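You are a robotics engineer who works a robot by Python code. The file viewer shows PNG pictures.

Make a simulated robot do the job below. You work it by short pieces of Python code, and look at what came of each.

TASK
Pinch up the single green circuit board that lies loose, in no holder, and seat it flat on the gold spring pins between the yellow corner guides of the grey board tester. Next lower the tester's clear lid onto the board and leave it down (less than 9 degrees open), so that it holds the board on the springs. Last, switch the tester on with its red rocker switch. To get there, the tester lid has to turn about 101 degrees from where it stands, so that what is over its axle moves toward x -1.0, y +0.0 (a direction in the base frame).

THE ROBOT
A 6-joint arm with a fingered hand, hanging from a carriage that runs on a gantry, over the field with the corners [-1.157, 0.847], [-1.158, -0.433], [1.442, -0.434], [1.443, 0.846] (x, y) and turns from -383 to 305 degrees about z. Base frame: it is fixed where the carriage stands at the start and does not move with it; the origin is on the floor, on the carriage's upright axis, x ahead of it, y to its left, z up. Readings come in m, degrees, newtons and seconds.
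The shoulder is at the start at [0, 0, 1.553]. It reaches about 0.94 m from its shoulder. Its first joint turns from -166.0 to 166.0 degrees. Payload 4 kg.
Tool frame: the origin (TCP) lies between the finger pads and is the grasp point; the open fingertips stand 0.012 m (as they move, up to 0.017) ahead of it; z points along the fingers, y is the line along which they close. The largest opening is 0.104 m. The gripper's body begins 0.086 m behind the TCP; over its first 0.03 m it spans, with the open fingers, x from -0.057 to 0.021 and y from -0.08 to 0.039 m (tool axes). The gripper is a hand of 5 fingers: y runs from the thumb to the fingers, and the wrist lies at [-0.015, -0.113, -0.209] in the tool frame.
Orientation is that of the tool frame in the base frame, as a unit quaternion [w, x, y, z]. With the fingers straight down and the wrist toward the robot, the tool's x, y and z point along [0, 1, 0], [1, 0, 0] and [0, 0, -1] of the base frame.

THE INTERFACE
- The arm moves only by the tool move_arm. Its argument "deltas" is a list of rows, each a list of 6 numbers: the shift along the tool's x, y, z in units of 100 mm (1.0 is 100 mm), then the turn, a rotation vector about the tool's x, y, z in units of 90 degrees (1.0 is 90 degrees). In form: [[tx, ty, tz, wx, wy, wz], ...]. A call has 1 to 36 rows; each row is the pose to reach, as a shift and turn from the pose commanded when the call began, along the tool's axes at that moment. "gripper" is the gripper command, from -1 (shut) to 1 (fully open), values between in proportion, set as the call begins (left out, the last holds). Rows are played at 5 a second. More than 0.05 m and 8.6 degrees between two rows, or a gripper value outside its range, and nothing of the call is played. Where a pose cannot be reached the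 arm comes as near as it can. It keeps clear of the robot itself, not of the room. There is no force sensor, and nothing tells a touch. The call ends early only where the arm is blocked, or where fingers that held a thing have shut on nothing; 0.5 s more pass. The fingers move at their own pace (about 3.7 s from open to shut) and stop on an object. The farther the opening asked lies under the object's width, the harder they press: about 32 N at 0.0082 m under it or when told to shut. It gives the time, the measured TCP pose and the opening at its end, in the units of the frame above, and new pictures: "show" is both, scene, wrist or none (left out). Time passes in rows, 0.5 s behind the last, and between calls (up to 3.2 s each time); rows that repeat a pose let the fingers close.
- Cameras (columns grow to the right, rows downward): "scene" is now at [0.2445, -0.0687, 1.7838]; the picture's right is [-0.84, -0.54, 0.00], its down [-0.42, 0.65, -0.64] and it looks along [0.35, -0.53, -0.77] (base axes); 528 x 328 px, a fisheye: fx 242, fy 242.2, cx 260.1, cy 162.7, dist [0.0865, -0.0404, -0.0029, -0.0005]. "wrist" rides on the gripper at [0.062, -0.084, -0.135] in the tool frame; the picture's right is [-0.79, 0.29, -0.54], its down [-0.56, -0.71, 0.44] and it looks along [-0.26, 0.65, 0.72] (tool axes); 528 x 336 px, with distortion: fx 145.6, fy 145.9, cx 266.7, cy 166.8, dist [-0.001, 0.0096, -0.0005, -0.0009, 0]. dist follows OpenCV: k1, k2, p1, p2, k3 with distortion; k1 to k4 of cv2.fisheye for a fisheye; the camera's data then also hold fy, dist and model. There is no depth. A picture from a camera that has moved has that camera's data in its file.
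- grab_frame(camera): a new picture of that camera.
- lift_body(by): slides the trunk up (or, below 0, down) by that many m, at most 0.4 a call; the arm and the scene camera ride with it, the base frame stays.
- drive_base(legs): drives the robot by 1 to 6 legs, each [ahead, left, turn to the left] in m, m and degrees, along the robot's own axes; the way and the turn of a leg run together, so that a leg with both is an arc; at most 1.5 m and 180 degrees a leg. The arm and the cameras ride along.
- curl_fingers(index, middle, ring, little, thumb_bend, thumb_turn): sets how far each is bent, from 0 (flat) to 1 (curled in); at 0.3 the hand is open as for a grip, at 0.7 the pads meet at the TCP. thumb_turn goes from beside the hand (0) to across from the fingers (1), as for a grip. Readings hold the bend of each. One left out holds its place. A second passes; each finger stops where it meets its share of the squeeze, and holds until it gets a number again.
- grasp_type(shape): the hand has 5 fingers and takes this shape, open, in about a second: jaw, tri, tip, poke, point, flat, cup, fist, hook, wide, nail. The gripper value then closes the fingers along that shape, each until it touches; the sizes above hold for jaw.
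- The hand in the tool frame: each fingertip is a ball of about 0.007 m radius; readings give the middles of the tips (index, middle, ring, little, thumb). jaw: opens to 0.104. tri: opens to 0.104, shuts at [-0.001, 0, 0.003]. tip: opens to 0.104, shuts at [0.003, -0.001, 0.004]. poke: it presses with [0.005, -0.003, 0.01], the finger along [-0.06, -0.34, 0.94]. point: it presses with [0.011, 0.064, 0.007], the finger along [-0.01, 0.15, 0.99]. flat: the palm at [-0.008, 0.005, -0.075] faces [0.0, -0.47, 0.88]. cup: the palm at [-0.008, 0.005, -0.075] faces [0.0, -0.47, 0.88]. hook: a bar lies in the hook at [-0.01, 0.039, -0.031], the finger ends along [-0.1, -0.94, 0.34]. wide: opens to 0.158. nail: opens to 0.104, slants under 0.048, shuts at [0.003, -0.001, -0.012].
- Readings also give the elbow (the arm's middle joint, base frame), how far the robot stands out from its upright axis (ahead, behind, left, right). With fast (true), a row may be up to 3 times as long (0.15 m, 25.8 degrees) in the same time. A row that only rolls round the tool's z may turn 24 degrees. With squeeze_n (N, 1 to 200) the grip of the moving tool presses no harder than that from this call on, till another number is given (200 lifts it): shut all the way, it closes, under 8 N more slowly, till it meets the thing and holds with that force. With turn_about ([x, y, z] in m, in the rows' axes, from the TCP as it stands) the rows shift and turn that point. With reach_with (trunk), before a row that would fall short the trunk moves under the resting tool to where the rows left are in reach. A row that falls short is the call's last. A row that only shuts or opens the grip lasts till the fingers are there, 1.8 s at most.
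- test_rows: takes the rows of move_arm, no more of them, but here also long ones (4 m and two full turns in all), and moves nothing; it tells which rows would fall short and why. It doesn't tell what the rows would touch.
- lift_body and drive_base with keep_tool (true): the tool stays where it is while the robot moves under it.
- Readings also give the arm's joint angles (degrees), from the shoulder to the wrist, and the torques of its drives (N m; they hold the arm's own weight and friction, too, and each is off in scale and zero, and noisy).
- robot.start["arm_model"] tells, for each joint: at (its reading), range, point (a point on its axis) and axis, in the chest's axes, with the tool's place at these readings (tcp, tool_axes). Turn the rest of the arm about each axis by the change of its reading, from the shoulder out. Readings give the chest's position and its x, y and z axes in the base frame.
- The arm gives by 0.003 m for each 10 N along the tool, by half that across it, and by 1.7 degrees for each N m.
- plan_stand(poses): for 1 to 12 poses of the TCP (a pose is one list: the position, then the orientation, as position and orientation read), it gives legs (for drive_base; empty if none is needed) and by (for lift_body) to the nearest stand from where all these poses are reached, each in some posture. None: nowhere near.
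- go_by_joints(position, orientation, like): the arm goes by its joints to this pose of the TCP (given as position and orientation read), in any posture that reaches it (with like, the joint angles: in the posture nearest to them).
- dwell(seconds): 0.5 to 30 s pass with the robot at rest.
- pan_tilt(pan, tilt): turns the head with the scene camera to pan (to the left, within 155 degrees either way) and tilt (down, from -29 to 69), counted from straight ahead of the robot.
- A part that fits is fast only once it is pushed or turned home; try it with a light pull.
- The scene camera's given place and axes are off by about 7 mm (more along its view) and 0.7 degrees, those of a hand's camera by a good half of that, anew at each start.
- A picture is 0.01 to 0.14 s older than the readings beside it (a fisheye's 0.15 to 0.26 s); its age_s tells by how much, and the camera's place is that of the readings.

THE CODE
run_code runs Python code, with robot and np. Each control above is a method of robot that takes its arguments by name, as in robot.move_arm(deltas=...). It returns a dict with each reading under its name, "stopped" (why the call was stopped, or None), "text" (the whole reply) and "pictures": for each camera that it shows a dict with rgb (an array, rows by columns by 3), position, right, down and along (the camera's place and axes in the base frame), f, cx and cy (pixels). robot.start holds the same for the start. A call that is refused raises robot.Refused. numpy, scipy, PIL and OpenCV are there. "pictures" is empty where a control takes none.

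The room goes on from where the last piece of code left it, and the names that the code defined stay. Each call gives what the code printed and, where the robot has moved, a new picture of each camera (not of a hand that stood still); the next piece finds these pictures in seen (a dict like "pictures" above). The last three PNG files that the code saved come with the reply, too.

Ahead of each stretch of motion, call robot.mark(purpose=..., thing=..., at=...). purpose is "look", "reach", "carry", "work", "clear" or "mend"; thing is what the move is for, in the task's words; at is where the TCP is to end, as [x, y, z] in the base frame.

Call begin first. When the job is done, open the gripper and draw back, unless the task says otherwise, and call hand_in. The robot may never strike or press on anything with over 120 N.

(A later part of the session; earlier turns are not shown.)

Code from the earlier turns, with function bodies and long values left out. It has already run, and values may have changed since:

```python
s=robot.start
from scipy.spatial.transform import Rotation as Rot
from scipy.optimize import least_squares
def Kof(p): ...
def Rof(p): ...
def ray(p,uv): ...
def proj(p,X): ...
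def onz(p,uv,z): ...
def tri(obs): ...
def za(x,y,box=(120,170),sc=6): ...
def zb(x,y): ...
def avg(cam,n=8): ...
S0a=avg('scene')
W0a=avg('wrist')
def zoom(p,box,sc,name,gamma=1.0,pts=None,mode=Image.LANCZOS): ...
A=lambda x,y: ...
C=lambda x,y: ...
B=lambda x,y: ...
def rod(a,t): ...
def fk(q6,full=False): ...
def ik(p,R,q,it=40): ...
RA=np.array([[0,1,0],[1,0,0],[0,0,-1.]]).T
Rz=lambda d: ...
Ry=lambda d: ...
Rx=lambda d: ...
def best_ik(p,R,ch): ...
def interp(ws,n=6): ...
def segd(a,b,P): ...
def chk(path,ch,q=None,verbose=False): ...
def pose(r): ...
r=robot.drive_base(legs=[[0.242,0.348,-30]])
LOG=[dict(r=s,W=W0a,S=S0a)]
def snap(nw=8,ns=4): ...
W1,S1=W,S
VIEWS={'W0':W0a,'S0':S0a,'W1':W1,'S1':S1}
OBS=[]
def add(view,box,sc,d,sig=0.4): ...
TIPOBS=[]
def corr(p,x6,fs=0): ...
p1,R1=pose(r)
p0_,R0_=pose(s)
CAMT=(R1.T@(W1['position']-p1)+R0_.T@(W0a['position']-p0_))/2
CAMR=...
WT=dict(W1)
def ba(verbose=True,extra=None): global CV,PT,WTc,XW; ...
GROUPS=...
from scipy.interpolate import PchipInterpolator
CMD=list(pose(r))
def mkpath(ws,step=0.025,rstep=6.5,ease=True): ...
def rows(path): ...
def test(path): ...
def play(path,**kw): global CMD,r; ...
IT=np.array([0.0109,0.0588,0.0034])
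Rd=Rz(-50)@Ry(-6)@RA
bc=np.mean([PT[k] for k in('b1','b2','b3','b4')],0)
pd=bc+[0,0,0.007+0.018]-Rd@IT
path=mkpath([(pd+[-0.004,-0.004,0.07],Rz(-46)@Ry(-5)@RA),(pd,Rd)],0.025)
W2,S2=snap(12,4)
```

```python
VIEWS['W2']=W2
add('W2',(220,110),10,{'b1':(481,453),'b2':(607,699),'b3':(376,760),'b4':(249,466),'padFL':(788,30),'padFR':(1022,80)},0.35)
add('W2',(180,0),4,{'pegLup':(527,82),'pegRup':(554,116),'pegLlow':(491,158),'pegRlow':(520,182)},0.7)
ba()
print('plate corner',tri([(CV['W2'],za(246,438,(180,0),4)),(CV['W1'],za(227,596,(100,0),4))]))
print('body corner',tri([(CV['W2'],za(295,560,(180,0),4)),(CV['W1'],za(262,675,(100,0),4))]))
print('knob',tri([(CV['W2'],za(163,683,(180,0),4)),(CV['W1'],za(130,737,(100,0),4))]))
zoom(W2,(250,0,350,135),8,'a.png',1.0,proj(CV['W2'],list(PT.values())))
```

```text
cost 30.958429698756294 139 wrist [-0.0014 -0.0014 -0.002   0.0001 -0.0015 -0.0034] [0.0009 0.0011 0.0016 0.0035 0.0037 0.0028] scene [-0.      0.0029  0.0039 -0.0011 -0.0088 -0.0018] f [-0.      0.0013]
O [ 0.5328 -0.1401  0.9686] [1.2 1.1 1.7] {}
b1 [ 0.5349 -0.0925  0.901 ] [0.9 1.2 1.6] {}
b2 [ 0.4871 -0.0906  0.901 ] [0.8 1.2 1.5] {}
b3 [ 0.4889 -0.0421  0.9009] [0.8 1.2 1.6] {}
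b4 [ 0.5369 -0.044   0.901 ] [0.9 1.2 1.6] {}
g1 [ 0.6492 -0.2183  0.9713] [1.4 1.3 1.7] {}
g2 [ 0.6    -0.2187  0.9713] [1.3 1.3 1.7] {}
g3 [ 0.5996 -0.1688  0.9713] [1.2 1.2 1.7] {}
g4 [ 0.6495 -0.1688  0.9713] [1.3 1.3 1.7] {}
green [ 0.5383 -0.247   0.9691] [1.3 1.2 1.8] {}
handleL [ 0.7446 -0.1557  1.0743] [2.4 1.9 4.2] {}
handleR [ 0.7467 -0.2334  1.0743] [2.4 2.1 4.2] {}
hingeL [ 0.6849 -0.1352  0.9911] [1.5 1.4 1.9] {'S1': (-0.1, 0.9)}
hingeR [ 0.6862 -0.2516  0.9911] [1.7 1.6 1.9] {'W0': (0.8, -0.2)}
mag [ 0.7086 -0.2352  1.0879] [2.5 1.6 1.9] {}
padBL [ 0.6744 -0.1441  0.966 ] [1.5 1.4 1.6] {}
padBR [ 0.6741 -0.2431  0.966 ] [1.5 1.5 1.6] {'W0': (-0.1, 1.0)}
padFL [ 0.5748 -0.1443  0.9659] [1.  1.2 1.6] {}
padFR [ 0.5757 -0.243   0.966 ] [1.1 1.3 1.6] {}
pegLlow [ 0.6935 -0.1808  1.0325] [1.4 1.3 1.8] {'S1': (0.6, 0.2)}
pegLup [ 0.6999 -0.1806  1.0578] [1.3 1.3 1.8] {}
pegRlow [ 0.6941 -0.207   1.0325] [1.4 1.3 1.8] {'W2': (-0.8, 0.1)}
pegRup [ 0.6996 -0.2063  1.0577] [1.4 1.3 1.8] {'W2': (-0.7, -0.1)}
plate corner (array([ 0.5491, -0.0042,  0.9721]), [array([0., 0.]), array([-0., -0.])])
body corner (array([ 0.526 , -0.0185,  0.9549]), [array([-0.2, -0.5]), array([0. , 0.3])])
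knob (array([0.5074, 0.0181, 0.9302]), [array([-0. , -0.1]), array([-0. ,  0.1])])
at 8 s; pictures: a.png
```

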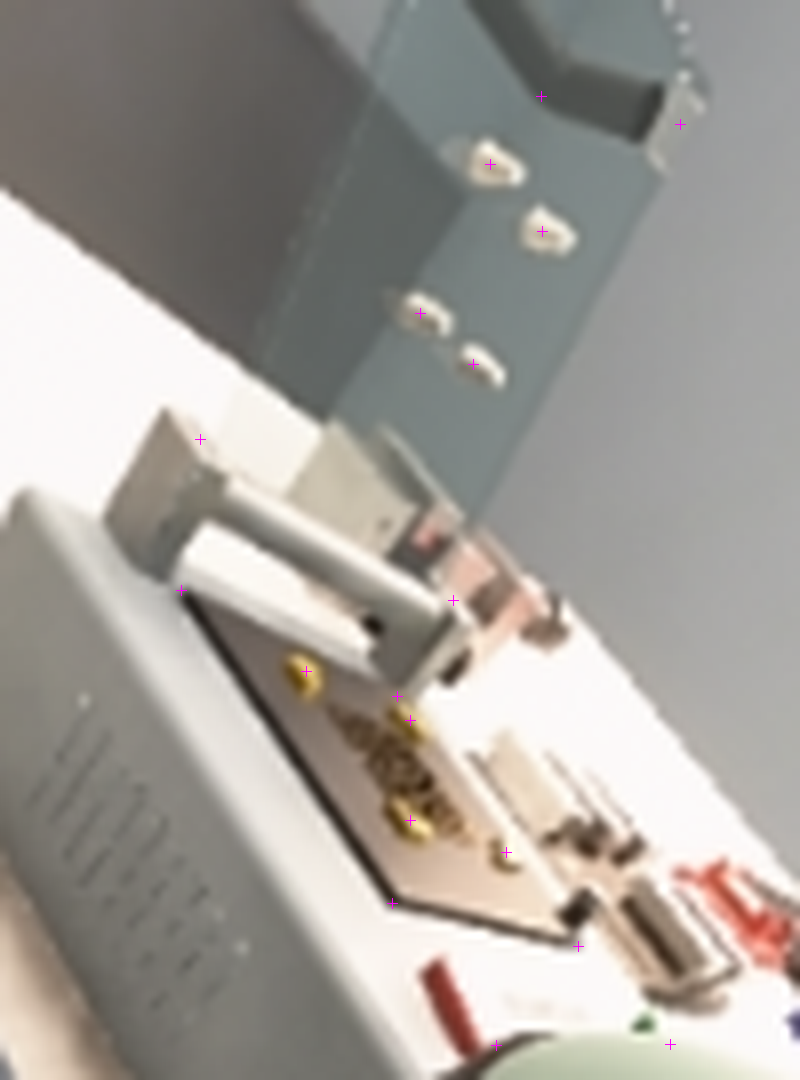

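```python
bc=np.mean([PT[k] for k in('b1','b2','b3','b4')],0)
p,R=pose(r); d=bc+[0,0,0.0055]-(p+R@IT); print(d)
robot.mark(purpose='reach',thing='loose green circuit board',at=list(map(float,CMD[0]+d)))
play([(CMD[0]+d*np.array([a,a,b]),CMD[1]) for a,b in((0.6,0.4),(1,0.72),(1,0.9),(1,1))])
W3,S3=snap(6,2)
zoom(W3,(220,110,330,200),10,'a.png',1.0)
```

```text
[-0.0004 -0.0028 -0.0192]
t 8.9 pos [ 0.4673 -0.0315  0.9039] err mm [ 1.1 -0.2  0.9] deg [-0.3  -0.11  0.17] open 0.1042
 q [56.7, -15.1, 0.0, 79.7, -26.9, -24.9, -16.4] tq [0.13, 2.93, -0.09, 7.4, -0.57, 0.61, 0.1]
 tips [0.0109, 0.0588, 0.0036] [0.0003, -0.0596, 0.0018] bend [0.3, 0.93, 0.95, 0.96, 0.3, 0.98]
at 9 s; pictures: scene, wrist, a.png
```

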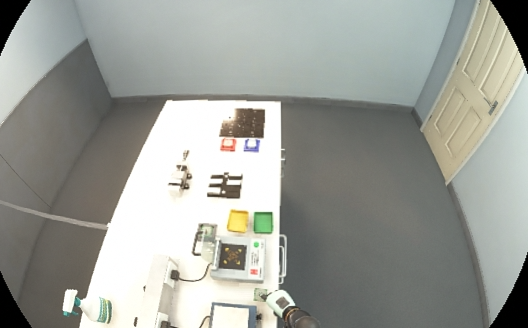

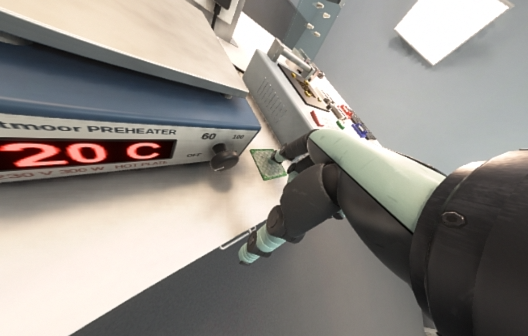

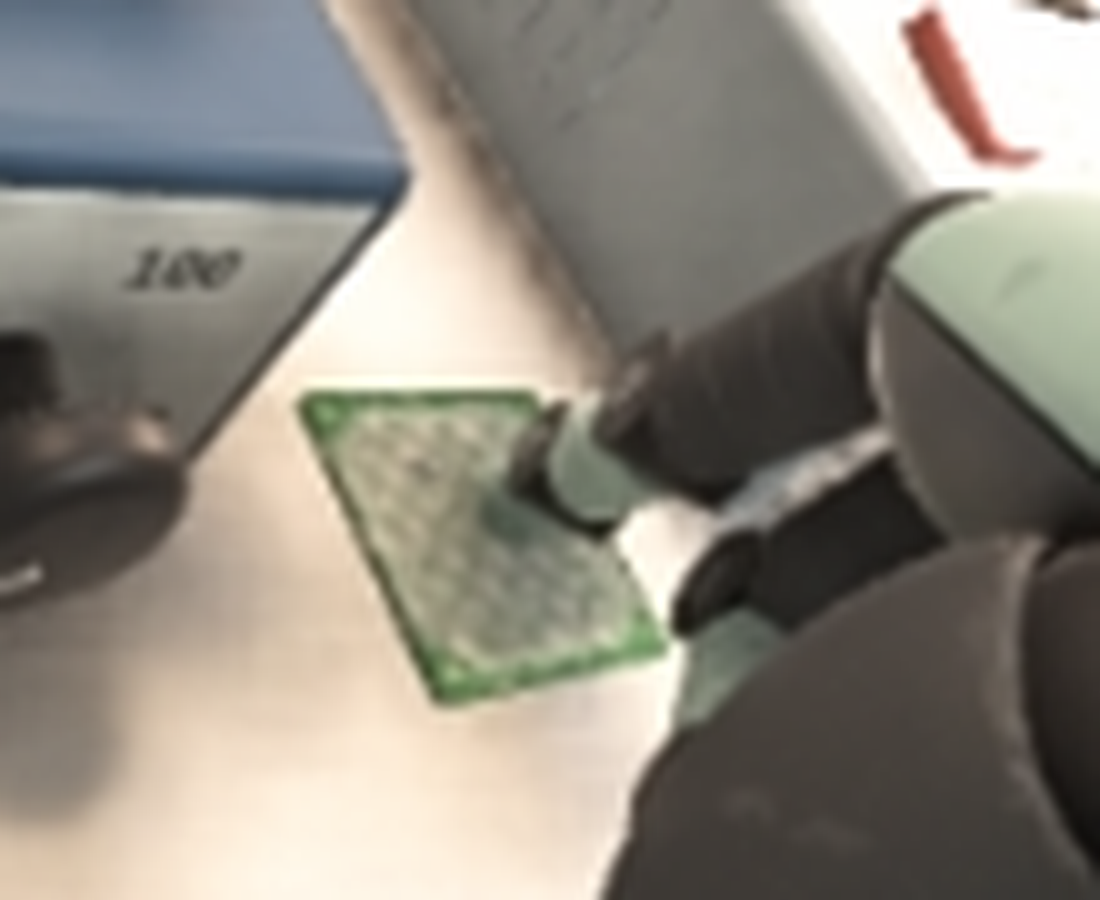

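```python
VIEWS['W3']=W3
add('W3',(220,110),10,{'b1':(534,391),'b2':(671,652),'b3':(441,710),'b4':(294,393)},0.4)
d=np.array([-0.024,0.019,0])
robot.mark(purpose='work',thing='loose green circuit board (slide it clear of the tester for the pinch)',at=list(map(float,CMD[0]+d)))
play([(CMD[0]+d*a+[0,0,-0.0006],CMD[1]) for a in(0.08,0.28,0.52,0.76,0.92,1)])
W4,S4=snap(12,3)
zoom(W4,(220,110,330,200),10,'a.png',1.0); zoom(S4,(215,255,315,328),11,'c.png',1.3)
```

```text
t 10.5 pos [ 0.4432 -0.0113  0.903 ] err mm [1.  1.  0.6] deg [-0.27 -0.22  0.17] open 0.0977
 q [65.9, -17.9, 0.0, 81.2, -33.2, -25.8, -21.0] tq [0.28, 1.49, -0.14, 6.3, -0.58, 0.38, 0.05]
 tips [0.0111, 0.057, 0.0033] [0.0003, -0.0596, 0.0018] bend [0.32, 0.93, 0.95, 0.96, 0.3, 0.98]
at 11 s; pictures: scene, wrist, a.png, c.png
```

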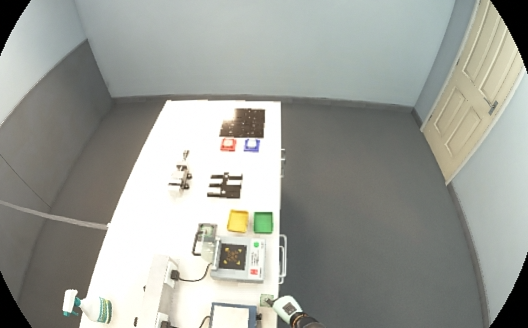

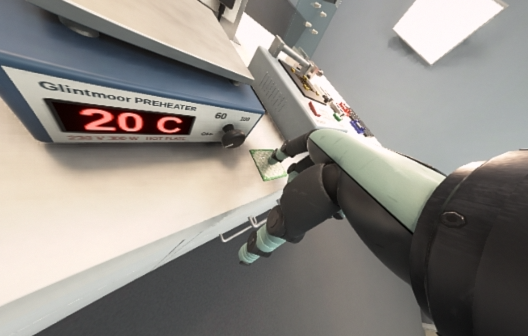

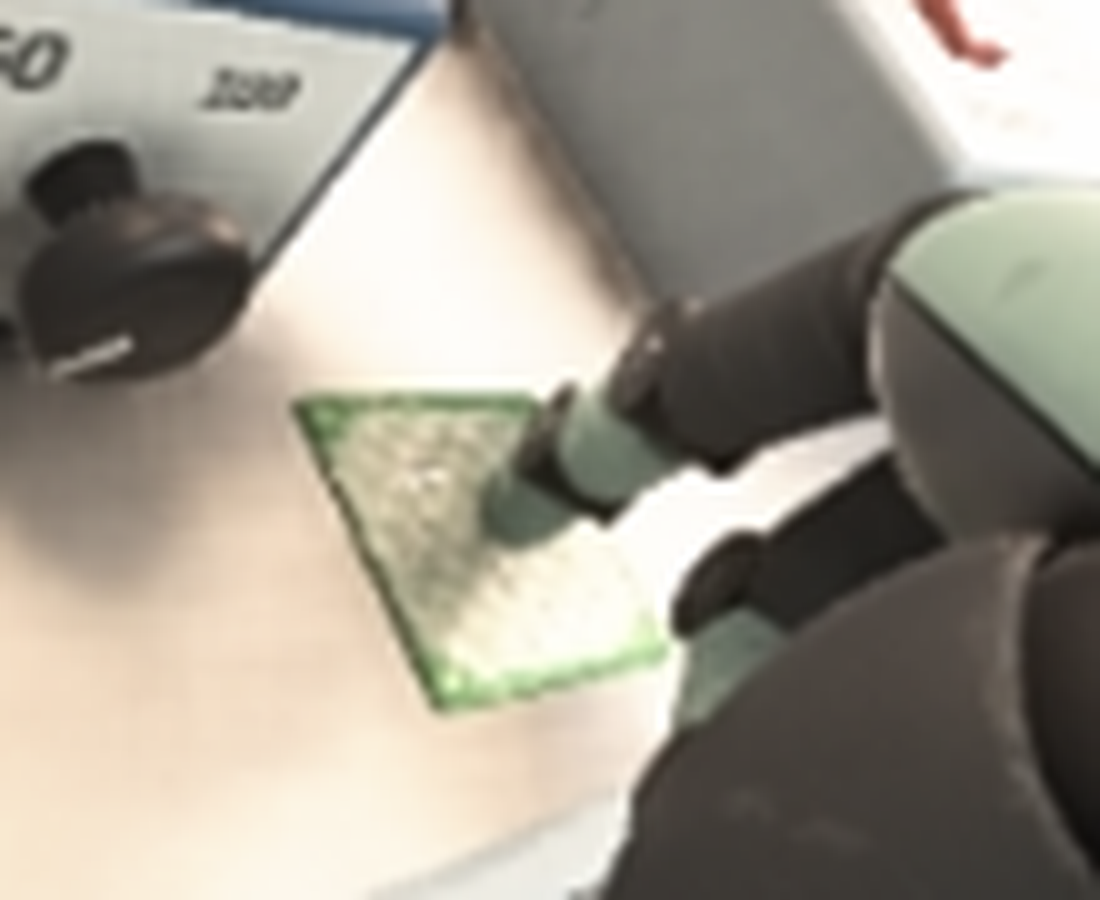

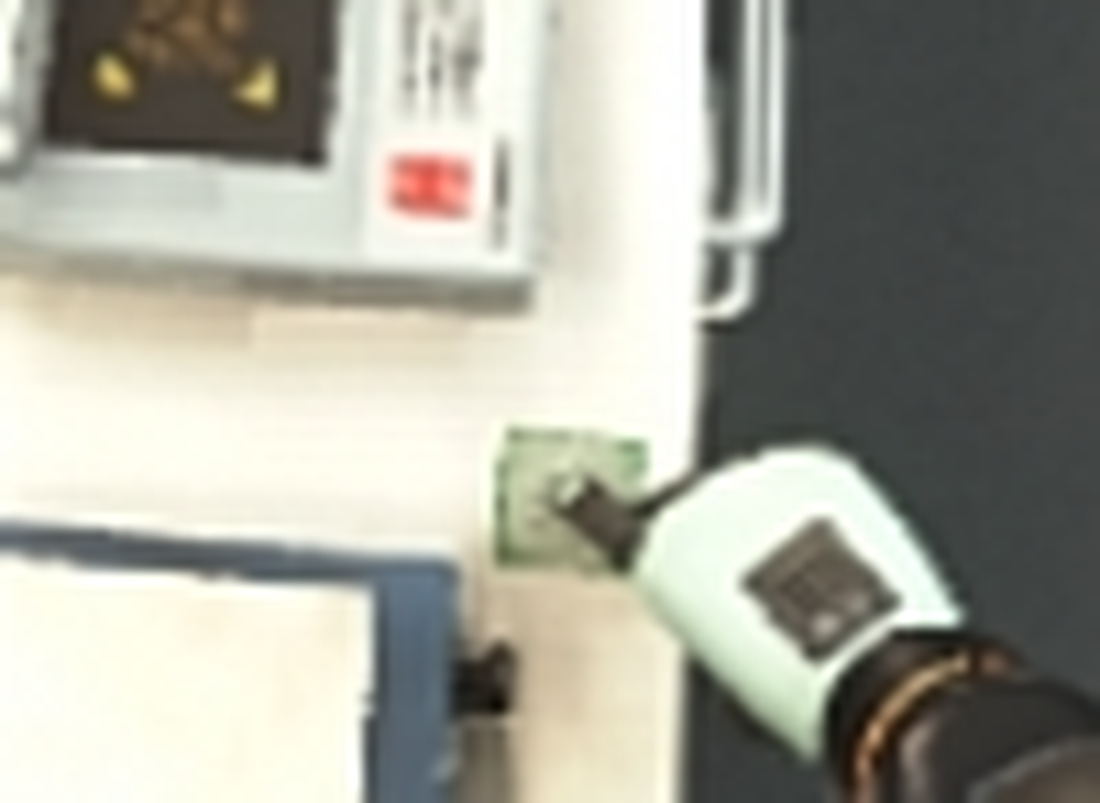

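```python
cw=corr(W4,*XW)
c=onz(cw,[za(x,y,(220,110),10) for x,y in((534,392),(671,655),(441,714),(289,398))],0.901);print(c,c.mean(0))
bc=c.mean(0)
Rb=Rz(-93)@RA
ph=np.array([bc[0]-0.004,bc[1]-0.0005,0.921])
robot.mark(purpose='reach',thing='loose green circuit board',at=[float(ph[0]),float(ph[1]),0.9])
path=mkpath([(CMD[0]+[0.004,-0.003,0.018],Rz(-53)@Ry(-4)@RA),((CMD[0]+ph)/2*[1,1,0]+[0,0,0.930],Rz(-72)@RA),(ph,Rb)],0.015,6.5)
for p,R in path: print(p,p+R@IT,p+R@np.array([0,-0.06,0.002]))
print(test(path))
```

```text
[[ 0.5123 -0.0737  0.901 ]
 [ 0.4641 -0.0708  0.901 ]
 [ 0.4655 -0.0223  0.901 ]
 [ 0.5142 -0.0239  0.901 ]] [ 0.489  -0.0477  0.901 ]
[ 0.4438 -0.0134  0.9125] [ 0.4892 -0.0524  0.9143] [0.4063 0.0329 0.9052]
[ 0.446  -0.0152  0.9202] [ 0.4902 -0.0556  0.921 ] [0.41   0.0324 0.914 ]
[ 0.4495 -0.018   0.9242] [ 0.4913 -0.0609  0.9237] [0.4163 0.0317 0.9192]
[ 0.4545 -0.0223  0.9276] [ 0.4919 -0.0691  0.9257] [0.4262 0.0305 0.9241]
[ 0.4604 -0.0275  0.9297] [ 0.492  -0.0783  0.9266] [0.4385 0.0283 0.9274]
[ 0.4662 -0.0325  0.9299] [ 0.4922 -0.0863  0.9264] [0.4504 0.0254 0.928 ]
[ 0.4717 -0.0371  0.9287] [ 0.4924 -0.0932  0.9251] [0.4615 0.022  0.9269]
[ 0.4767 -0.0412  0.9266] [ 0.4926 -0.0989  0.923 ] [0.4715 0.0185 0.9248]
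[ 0.481  -0.0449  0.924 ] [ 0.4927 -0.1035  0.9205] [0.4802 0.0151 0.9222]
[ 0.485  -0.0482  0.921 ] [ 0.4928 -0.1075  0.9176] [0.4882 0.0117 0.919 ]
every row is in reach
fingertips at the last pose, as now bent (base frame): [[0.493, -0.105, 0.919], [0.475, -0.043, 0.969], [0.46, -0.04, 0.977], [0.444, -0.036, 0.984], [0.488, 0.012, 0.92]]
at 11 s; pictures: scene, wrist
```

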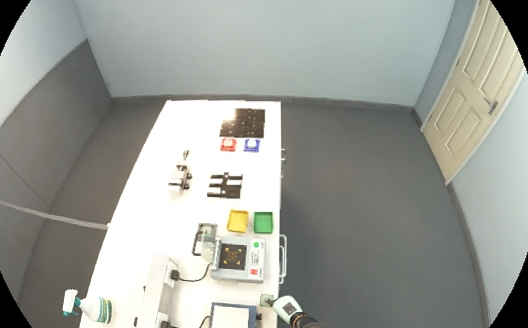

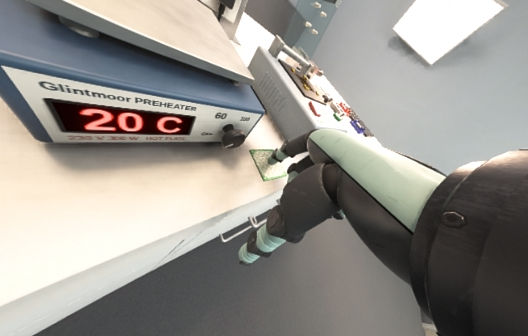

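```python
G=lambda o: o/0.104*2-1
play(path,gripper=G(0.058))
print(r['fingertips'])
W5,S5=snap(12,3)
p,R=pose(r); tips=np.array(r['fingertips'])@R.T+p
zoom(W5,(220,130,330,270),8,'a.png',0.9,proj(corr(W5,*XW),tips[[0,4]])); zoom(S5,(215,255,315,328),11,'c.png',1.3); zoom(W5,(130,0,400,280),4,'b.png',1.0)
```

```text
t 13.1 pos [ 0.4846 -0.0484  0.9209] err mm [-0.4 -0.2 -0.1] deg [0.12 0.11 0.02] open 0.0575
 q [11.7, -10.2, 0.0, 81.6, 37.6, -39.8, 18.8] tq [-0.6, 5.59, -0.11, 7.49, 0.48, 0.66, 0.07]
 tips [0.0088, 0.0354, -0.0046] [0.0002, -0.037, -0.0063] bend [0.53, 0.93, 0.95, 0.96, 0.38, 1.0]
[[0.0088, 0.0354, -0.0046], [-0.0107, -0.0032, -0.0475], [-0.0259, -0.0072, -0.0549], [-0.0425, -0.0092, -0.0617], [0.0002, -0.037, -0.0063]]
at 13 s; pictures: scene, wrist, a.png, c.png, b.png
```

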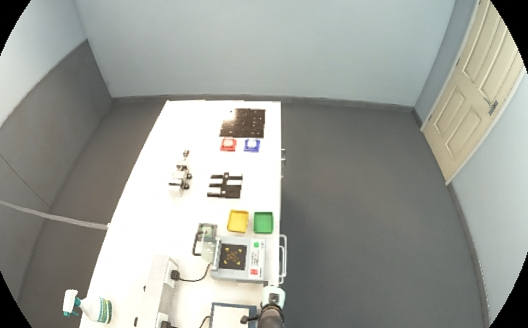

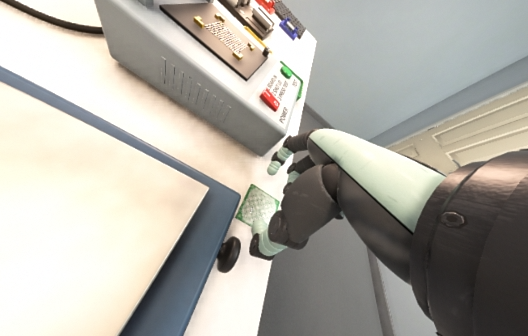

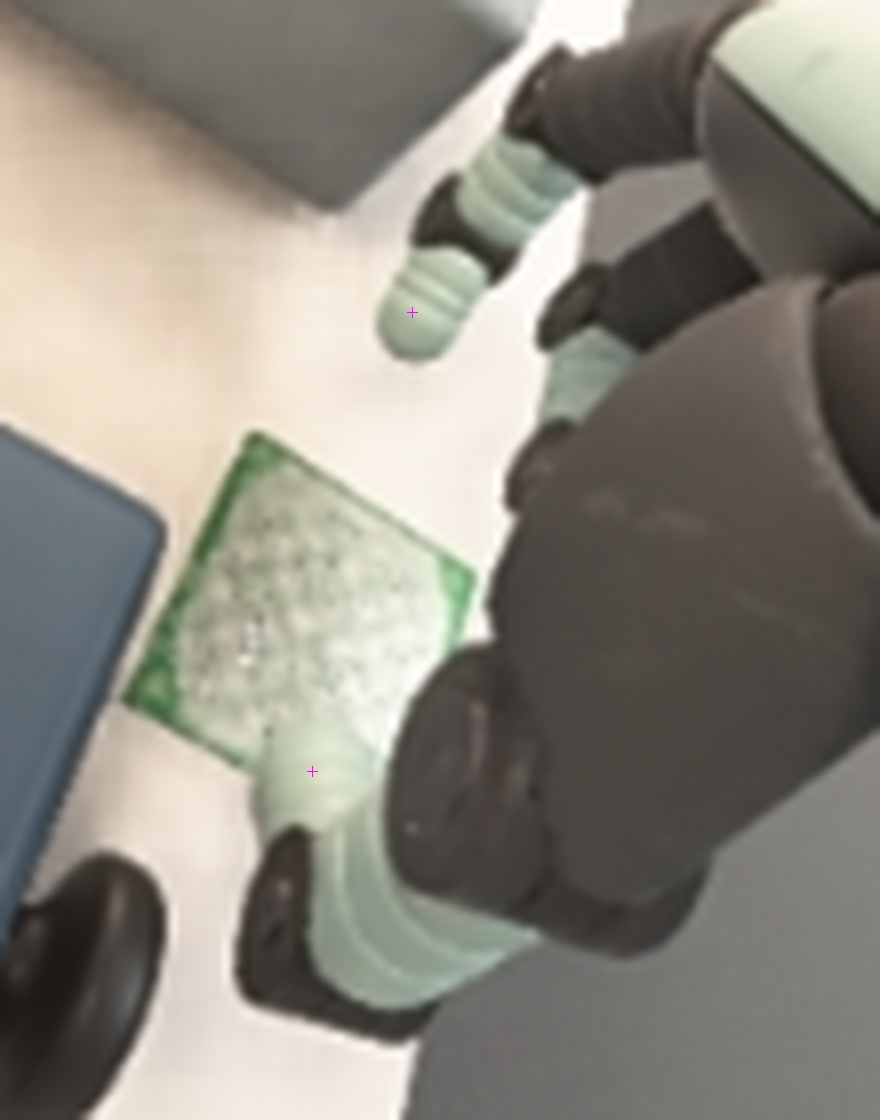

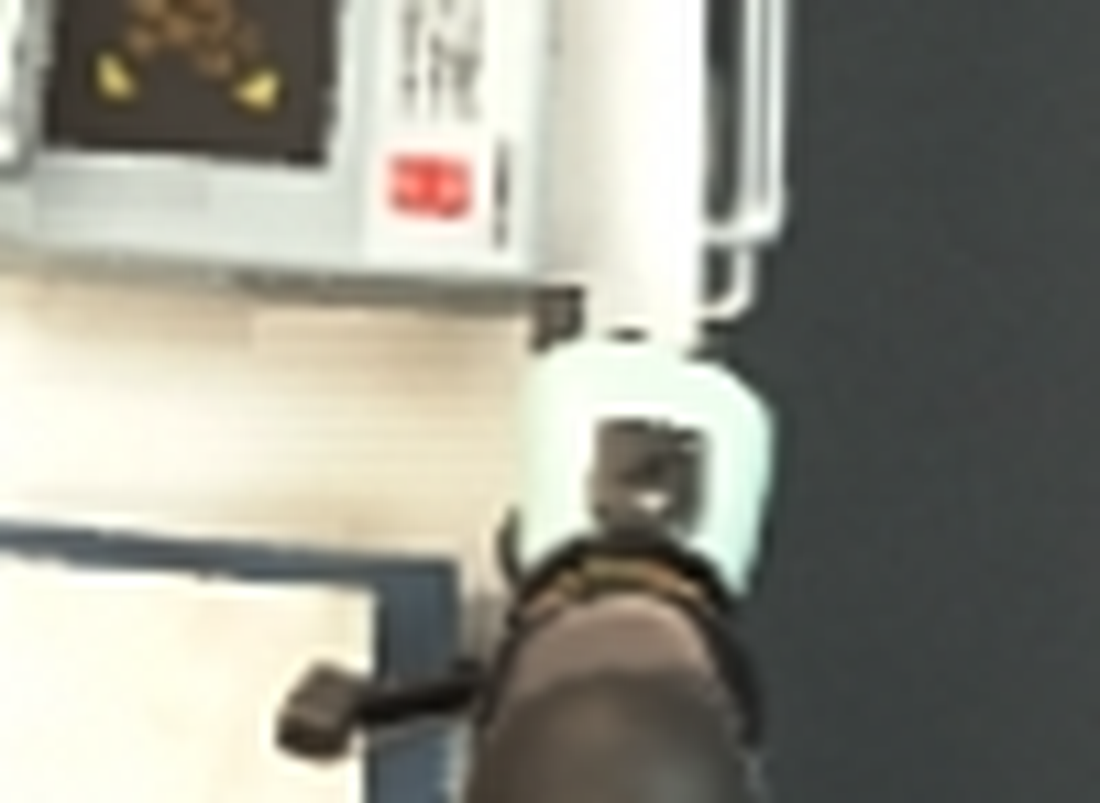

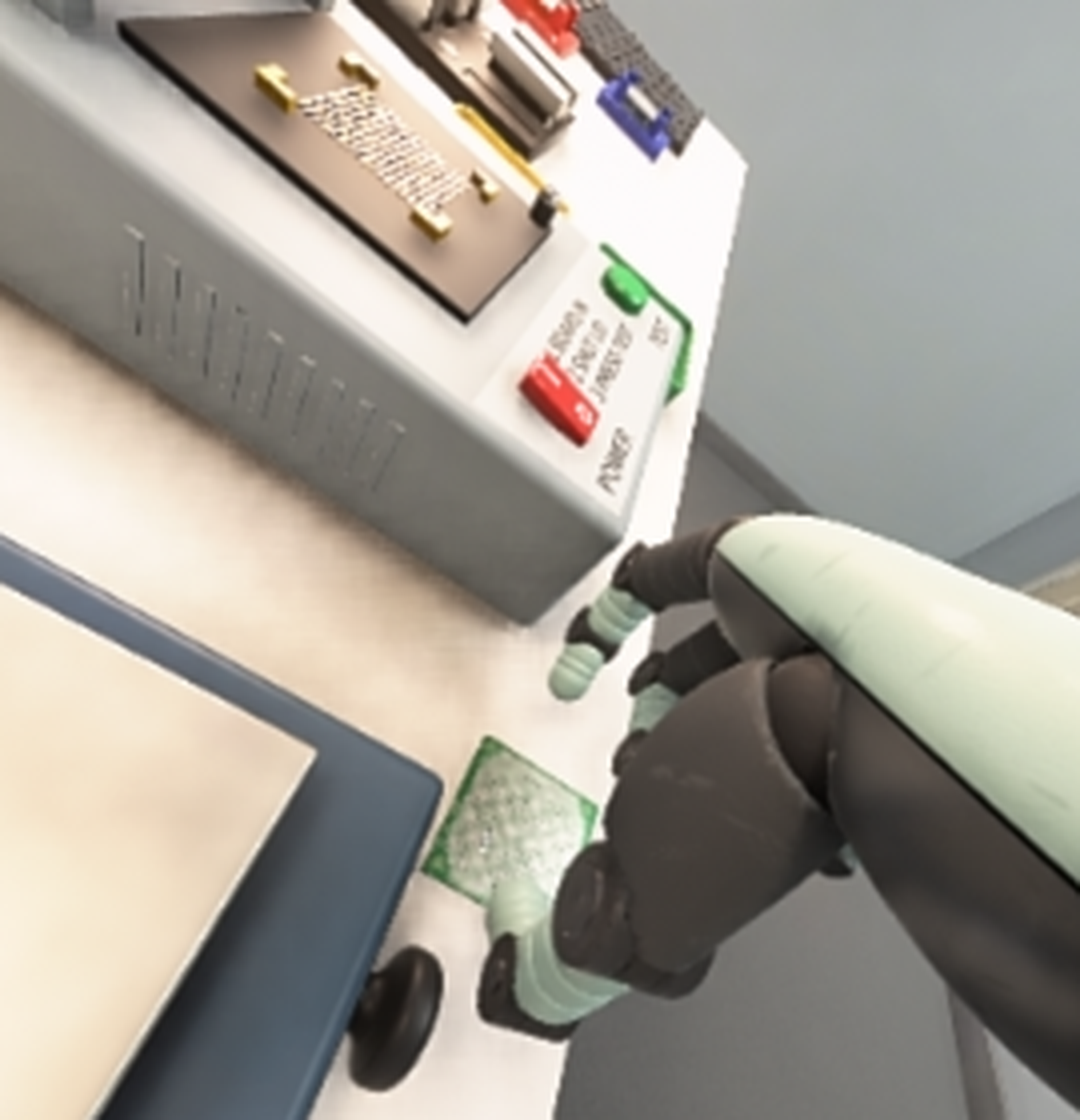

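```python
zoom(W5,(150,0,310,120),7,'a.png',1.0)
VIEWS['W5']=W5; VIEWS['W4']=W4
add('W5',(130,0),4,{'padFL':(467,322),'padFR':(550,232),'padBL':(118,22),'O':(585,413),'green':(629,284),'plate':(319,753)},0.5)
add('W2',(180,0),4,{'plate':(246,438)},0.5); add('W1',(100,0),4,{'plate':(227,596)},0.5)
TIPOBS.append((np.array([0.0088,0.0354,-0.0046]),za(417,322,(220,130),8),0.6))
TIPOBS.append((np.array([0.0002,-0.037,-0.0063]),za(314,766,(220,130),8),0.9))
ba()
c=onz(CV['W5'],[za(x,y,(220,130),8) for x,y in((252,428),(479,573),(120,701))],0.901);print(c,(c[1]+c[2])/2, np.linalg.norm(c[1]-c[0]),np.linalg.norm(c[2]-c[0]),np.degrees(np.arctan2(*(c[0]-c[1])[1::-1])),np.degrees(np.arctan2(*(c[2]-c[0])[1::-1]))-90)
```

```text
cost 37.82988169708392 164 wrist [-0.0011 -0.0017 -0.0033 -0.0011 -0.0022 -0.004 ] [0.0007 0.0008 0.0013 0.0032 0.0029 0.0025] scene [-0.0002  0.0022  0.0026 -0.0014 -0.0085 -0.0019] f [-0.0002  0.0008]
O [ 0.5323 -0.1397  0.9698] [0.7 0.9 1.2] {}
b1 [ 0.5348 -0.0918  0.9015] [0.7 1.  1.1] {}
b2 [ 0.487  -0.0898  0.9015] [0.6 0.9 1.1] {}
b3 [ 0.4887 -0.0413  0.9014] [0.6 0.9 1.1] {}
b4 [ 0.5369 -0.0432  0.9016] [0.7 0.9 1.2] {}
g1 [ 0.6493 -0.2178  0.9719] [1.3 1.2 1.3] {}
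g2 [ 0.6    -0.2183  0.9719] [1.2 1.1 1.3] {}
g3 [ 0.5996 -0.1682  0.9719] [1.1 1.1 1.3] {}
g4 [ 0.6496 -0.1683  0.9719] [1.2 1.1 1.3] {}
green [ 0.5383 -0.2465  0.9705] [0.9 1.  1.3] {}
handleL [ 0.7449 -0.1552  1.0751] [2.3 1.8 4.1] {}
handleR [ 0.7469 -0.2329  1.0751] [2.4 2.  4.1] {}
hingeL [ 0.685  -0.1346  0.9917] [1.4 1.3 1.6] {'S1': (-0.1, 0.9)}
hingeR [ 0.6863 -0.2512  0.9917] [1.6 1.4 1.6] {'W0': (0.8, -0.2)}
mag [ 0.7089 -0.2348  1.0887] [2.5 1.5 1.5] {}
padBL [ 0.6743 -0.1437  0.9665] [0.9 1.1 1.2] {}
padBR [ 0.6742 -0.2427  0.9665] [1.4 1.3 1.2] {'W0': (-0.1, 1.0)}
padFL [ 0.5749 -0.1437  0.9664] [0.7 0.9 1.2] {}
padFR [ 0.5756 -0.2425  0.9665] [0.8 1.1 1.2] {}
pegLlow [ 0.6937 -0.1803  1.0331] [1.3 1.2 1.4] {'S1': (0.6, 0.2)}
pegLup [ 0.7002 -0.1801  1.0584] [1.2 1.2 1.4] {}
pegRlow [ 0.6943 -0.2065  1.0332] [1.3 1.2 1.4] {'W2': (-0.8, 0.1)}
pegRup [ 0.6998 -0.2058  1.0584] [1.3 1.2 1.4] {}
plate [ 0.5478 -0.0025  0.9736] [0.7 0.8 1.2] {'W1': (-0.8, 0.2)}
[[ 0.5019 -0.0657  0.901 ]
 [ 0.4532 -0.0639  0.901 ]
 [ 0.5049 -0.0172  0.901 ]] [ 0.4791 -0.0405  0.901 ] 0.048678769505192114 0.04857335697890179 -2.14311628176999 -3.6301537233596832
at 13 s; pictures: a.png
```

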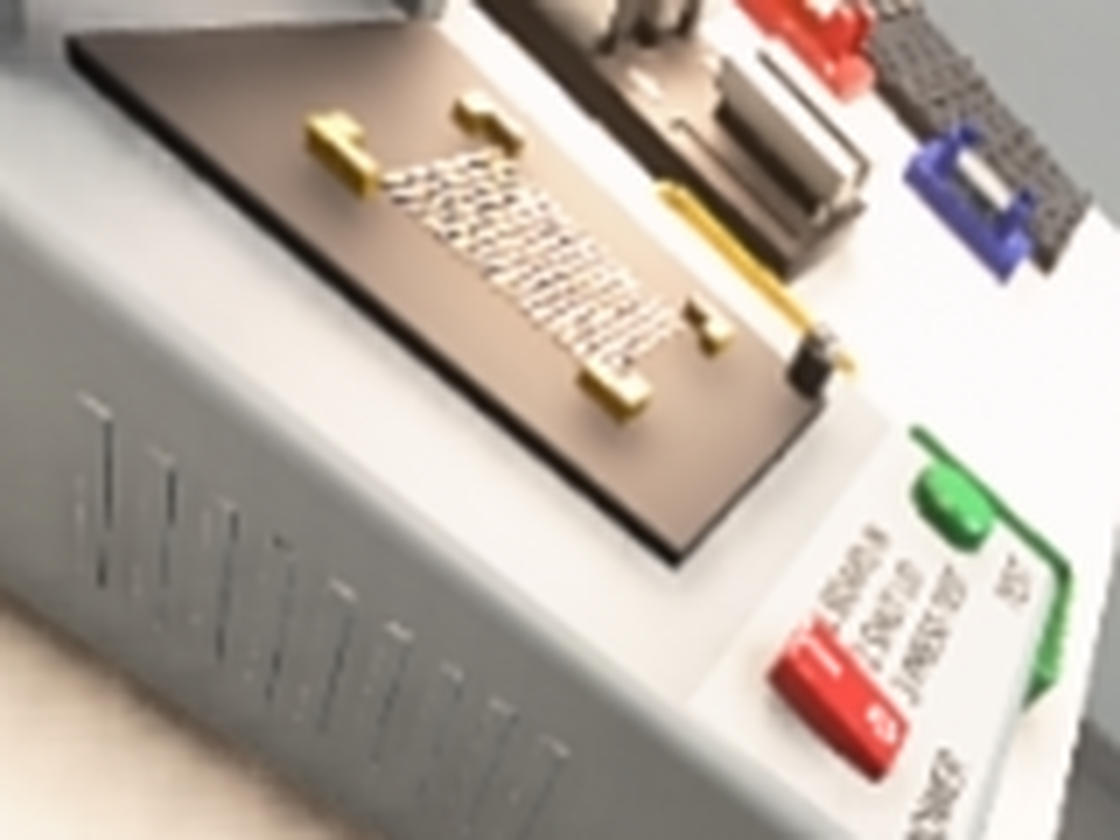

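```python
c=onz(CV['W5'],[za(x,y,(220,130),8) for x,y in((252,428),(479,573),(120,701))],0.9013);bc=(c[1]+c[2])/2
Rb=Rz(-98)@RA
pp=bc-Rb@np.array([0.004,-0.0005,0]);pp[2]=0.908
robot.mark(purpose='reach',thing='loose green circuit board',at=[float(pp[0]),float(pp[1]),0.9])
play(mkpath([(pp,Rb)],0.007),gripper=G(0.047))
W6,S6=snap(12,2)
p,R=pose(r); tips=np.array(r['fingertips'])@R.T+p; print(tips[[0,4]])
cw=corr(W6,*XW)
def sq(c,a,yaw): return np.array([c+Rz(yaw)@np.array([i*a/2,j*a/2,0]) for i,j in((1,-1),(-1,-1),(-1,1),(1,1))])
zoom(W6,(230,150,320,260),10,'a.png',0.9,proj(cw,np.r_[tips[[0,4]],sq(bc,0.048,-2.9)]))
```

```text
t 14.2 pos [ 0.4739 -0.0395  0.9088] err mm [-1.3  0.8  0.8] deg [ 0.12  0.11 -0.15] open 0.0477
 q [9.1, -9.7, 0.0, 78.3, 41.7, -39.2, 23.9] tq [-0.67, 5.53, -0.13, 7.2, 0.58, 0.66, 0.15]
 tips [0.0091, 0.0303, -0.0121] [0.0003, -0.0308, -0.0133] bend [0.61, 0.93, 0.95, 0.96, 0.39, 1.0]
[[ 0.4786 -0.0708  0.9208]
 [ 0.4786 -0.0091  0.9222]]
at 14 s; pictures: scene, wrist, a.png
```

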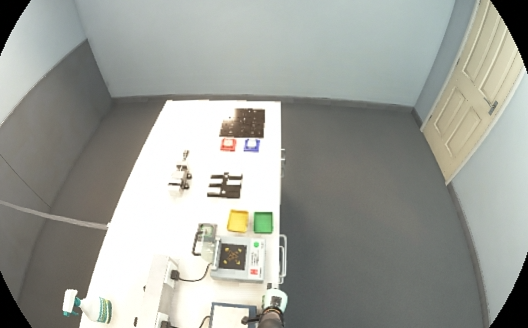

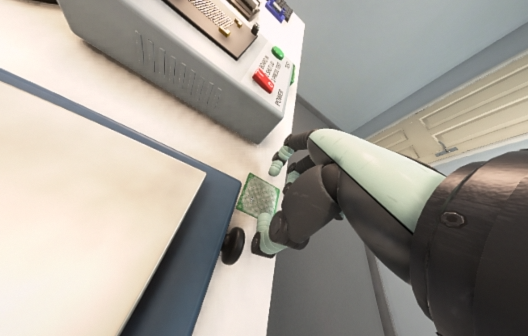

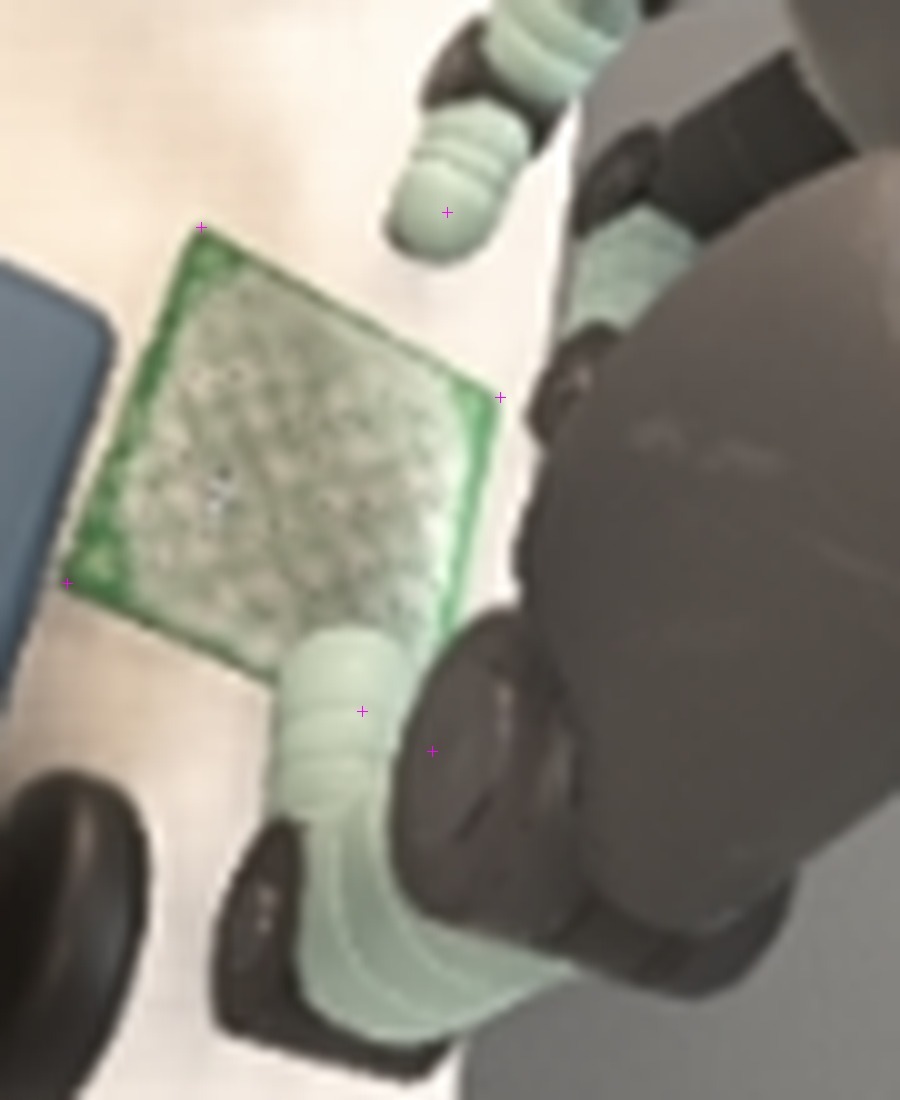

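```python
d=np.array([0.0003,-0.0004,-0.0125])
play([(CMD[0]+d*a,CMD[1]) for a in(0.4,0.72,0.9,1)])
W7,S7=snap(8,1)
p,R=pose(r); tips=np.array(r['fingertips'])@R.T+p; print(tips[[0,4]])
zoom(W7,(230,150,320,260),10,'a.png',0.9,proj(corr(W7,*XW),np.r_[tips[[0,4]],sq(bc,0.048,-2.9)]))
```

```text
t 15.3 pos [ 0.4756 -0.0413  0.8953] err mm [ 0.1 -0.6 -0.2] deg [ 0.01  0.11 -0.15] open 0.0477
 q [9.7, -8.7, 0.0, 74.7, 40.0, -37.1, 25.7] tq [-0.16, 5.63, -0.1, 7.04, 0.48, 0.72, 0.14]
 tips [0.0091, 0.0303, -0.0121] [0.0003, -0.0308, -0.0133] bend [0.61, 0.93, 0.95, 0.96, 0.39, 1.0]
[[ 0.4803 -0.0726  0.9074]
 [ 0.4803 -0.0109  0.9086]]
at 15 s; pictures: scene, wrist, a.png
```

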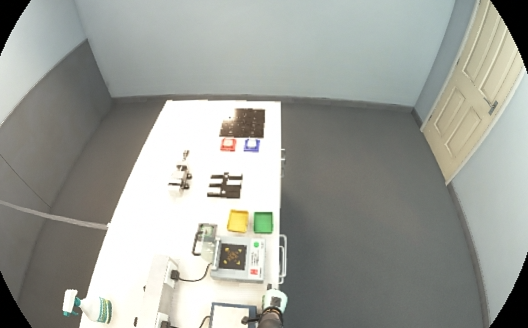

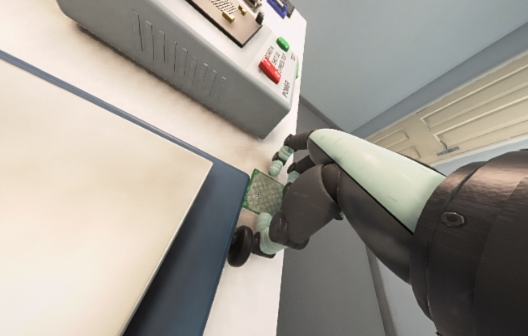

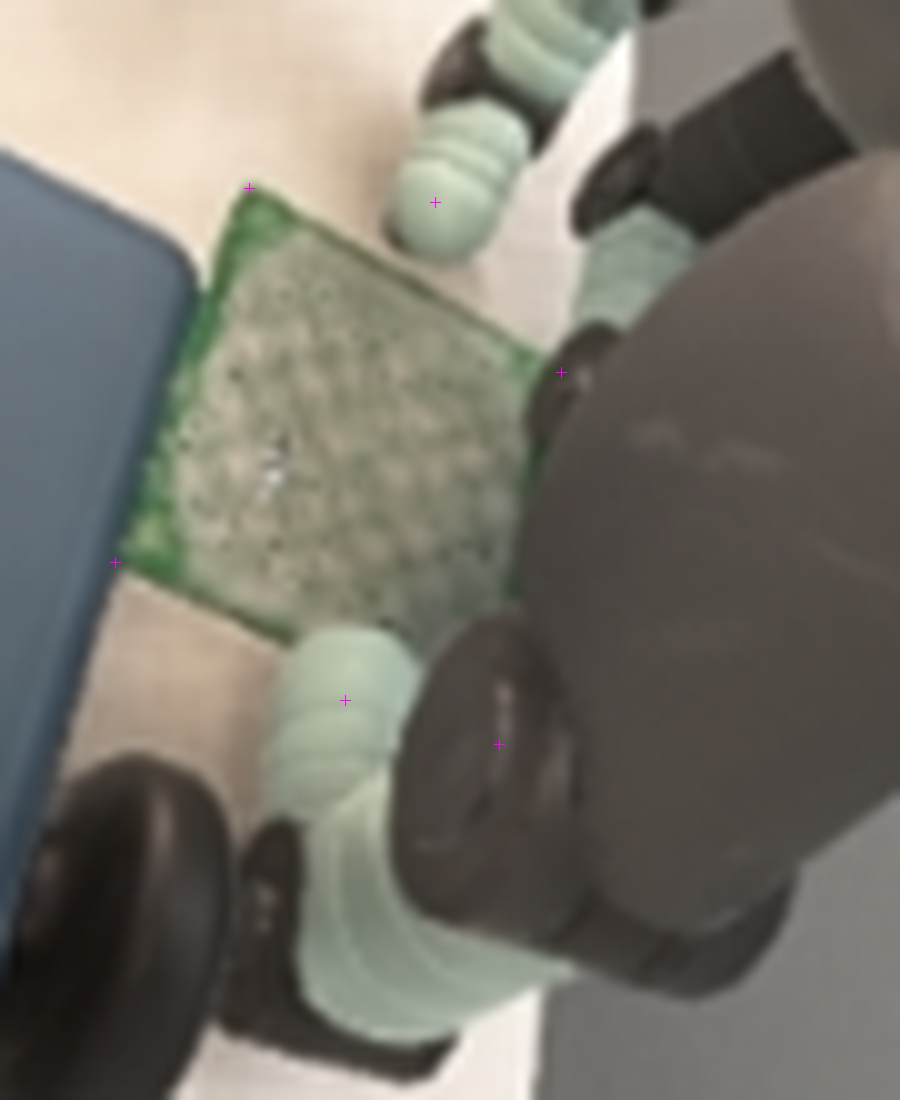

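```python
def campose(W):
    R=Rot.from_matrix(Rof(W)).as_matrix()@CAMR.T; return W['position']-R@CAMT,R
print([ (pose(L['r'])[1].T@(L['W']['position']-pose(L['r'])[0])).round(4) for L in LOG])
play([(CMD[0]+[0,0,-0.0018],CMD[1])])
W8,S8=snap(8,1)
print(campose(W7)[0],campose(W8)[0])
zoom(W8,(230,150,320,260),10,'a.png',0.9)
```

```text
[array([ 0.061 , -0.0828, -0.1348]), array([ 0.0616, -0.0843, -0.1357]), array([ 0.0603, -0.0822, -0.136 ]), array([ 0.0612, -0.0835, -0.1351]), array([ 0.0616, -0.0823, -0.1361]), array([ 0.0599, -0.0852, -0.136 ]), array([ 0.0623, -0.084 , -0.1358]), array([ 0.0603, -0.0838, -0.1362])]
t 16.0 pos [ 0.476  -0.0412  0.895 ] err mm [ 0.5 -0.5  1.3] deg [ 0.   -0.   -0.15] open 0.0477
 q [9.7, -8.6, 0.0, 74.4, 39.9, -36.9, 25.9] tq [-0.22, 4.54, 0.02, 6.74, 0.21, 0.45, 0.15]
 tips [0.0093, 0.0288, -0.0117] [0.0003, -0.0308, -0.0133] bend [0.61, 0.93, 0.95, 0.96, 0.39, 1.0]
[ 0.4749 -0.041   0.8961] [ 0.4754 -0.0413  0.8945]
at 16 s; pictures: scene, wrist, a.png
```

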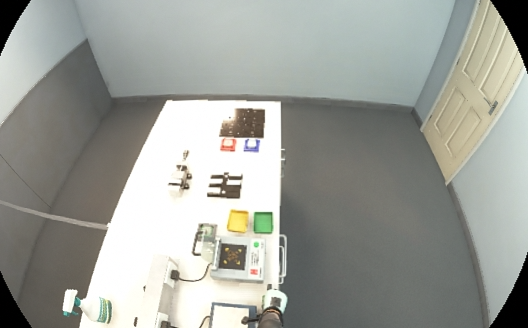

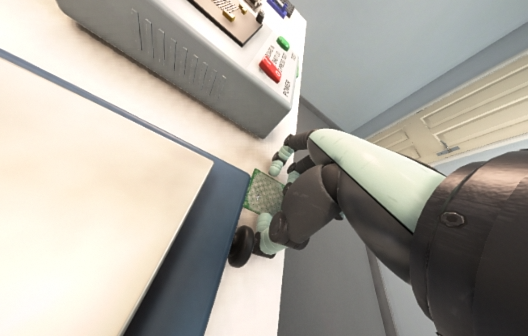

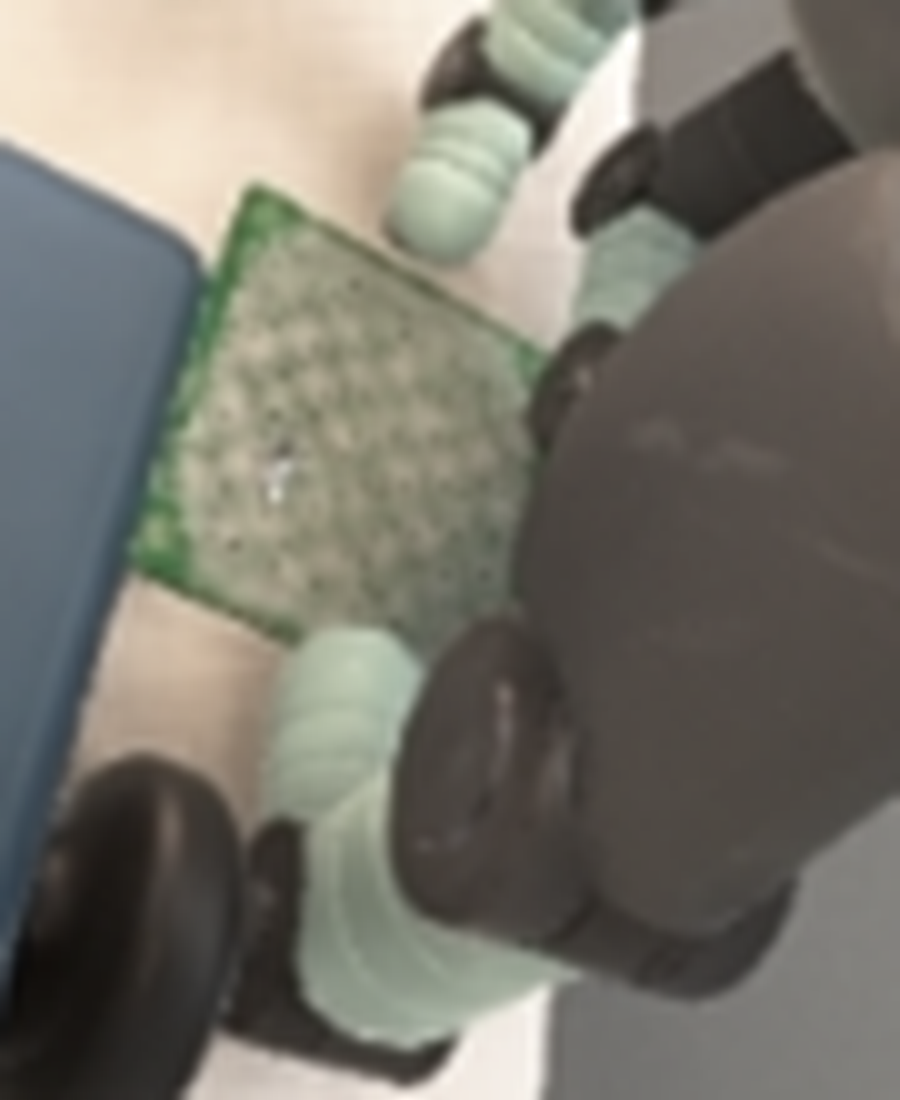

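```python
play([(CMD[0]+[0,0,-0.0004],CMD[1])]*4,gripper=-1,squeeze_n=5)
print(r['text'])
W9,S9=snap(8,1)
zoom(W9,(230,150,320,260),10,'a.png',0.9)
```

```text
t 17.3 pos [ 0.4762 -0.0415  0.8954] err mm [ 0.7 -0.8  2.1] deg [-0.11  0.01 -0.15] open 0.0417
 q [9.7, -8.6, 0.0, 74.4, 39.9, -36.9, 25.9] tq [-0.42, 4.3, 0.19, 6.0, 0.3, 0.33, 0.06]
 tips [0.0086, 0.0271, -0.0118] [0.0004, -0.0294, -0.0128] bend [0.64, 0.97, 0.99, 1.0, 0.41, 1.0]
t: 17.3
position: [0.4762, -0.0415, 0.8954]
orientation: [0.001, 0.997, -0.071, 0.0]
opening: 0.0417
shape: nail
bend: [0.64, 0.97, 0.99, 1.0, 0.41, 1.0]
fingertips: [[0.0086, 0.0271, -0.0118], [-0.0102, -0.0037, -0.0539], [-0.0256, -0.0071, -0.0615], [-0.0417, -0.0102, -0.0673], [0.0004, -0.0294, -0.0128]]
joint angles: [9.7, -8.6, 0.0, 74.4, 39.9, -36.9, 25.9]
joint torques: [-0.42, 4.3, 0.19, 6.0, 0.3, 0.33, 0.06]
elbow: [0.3056, 0.2793, 1.2645]
joints allow a turn about the tool's z of: [90.0, -140.0]
trunk travel left (down, up): [-0.592, 0.006]
robot x, y, heading: [0.3199, 0.2655, -29.6]
stands out: [0.333, 0.094, 0.094, 0.251]
chest position: [0.3185, 0.2687, 1.6412]
chest axes: [[0.867, -0.4983, 0.0001], [0.4983, 0.867, -0.0001], [0.0, 0.0001, 1.0]]
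head pan, tilt: [-57.0, 50.4]
at 17 s; pictures: scene, wrist, a.png
```

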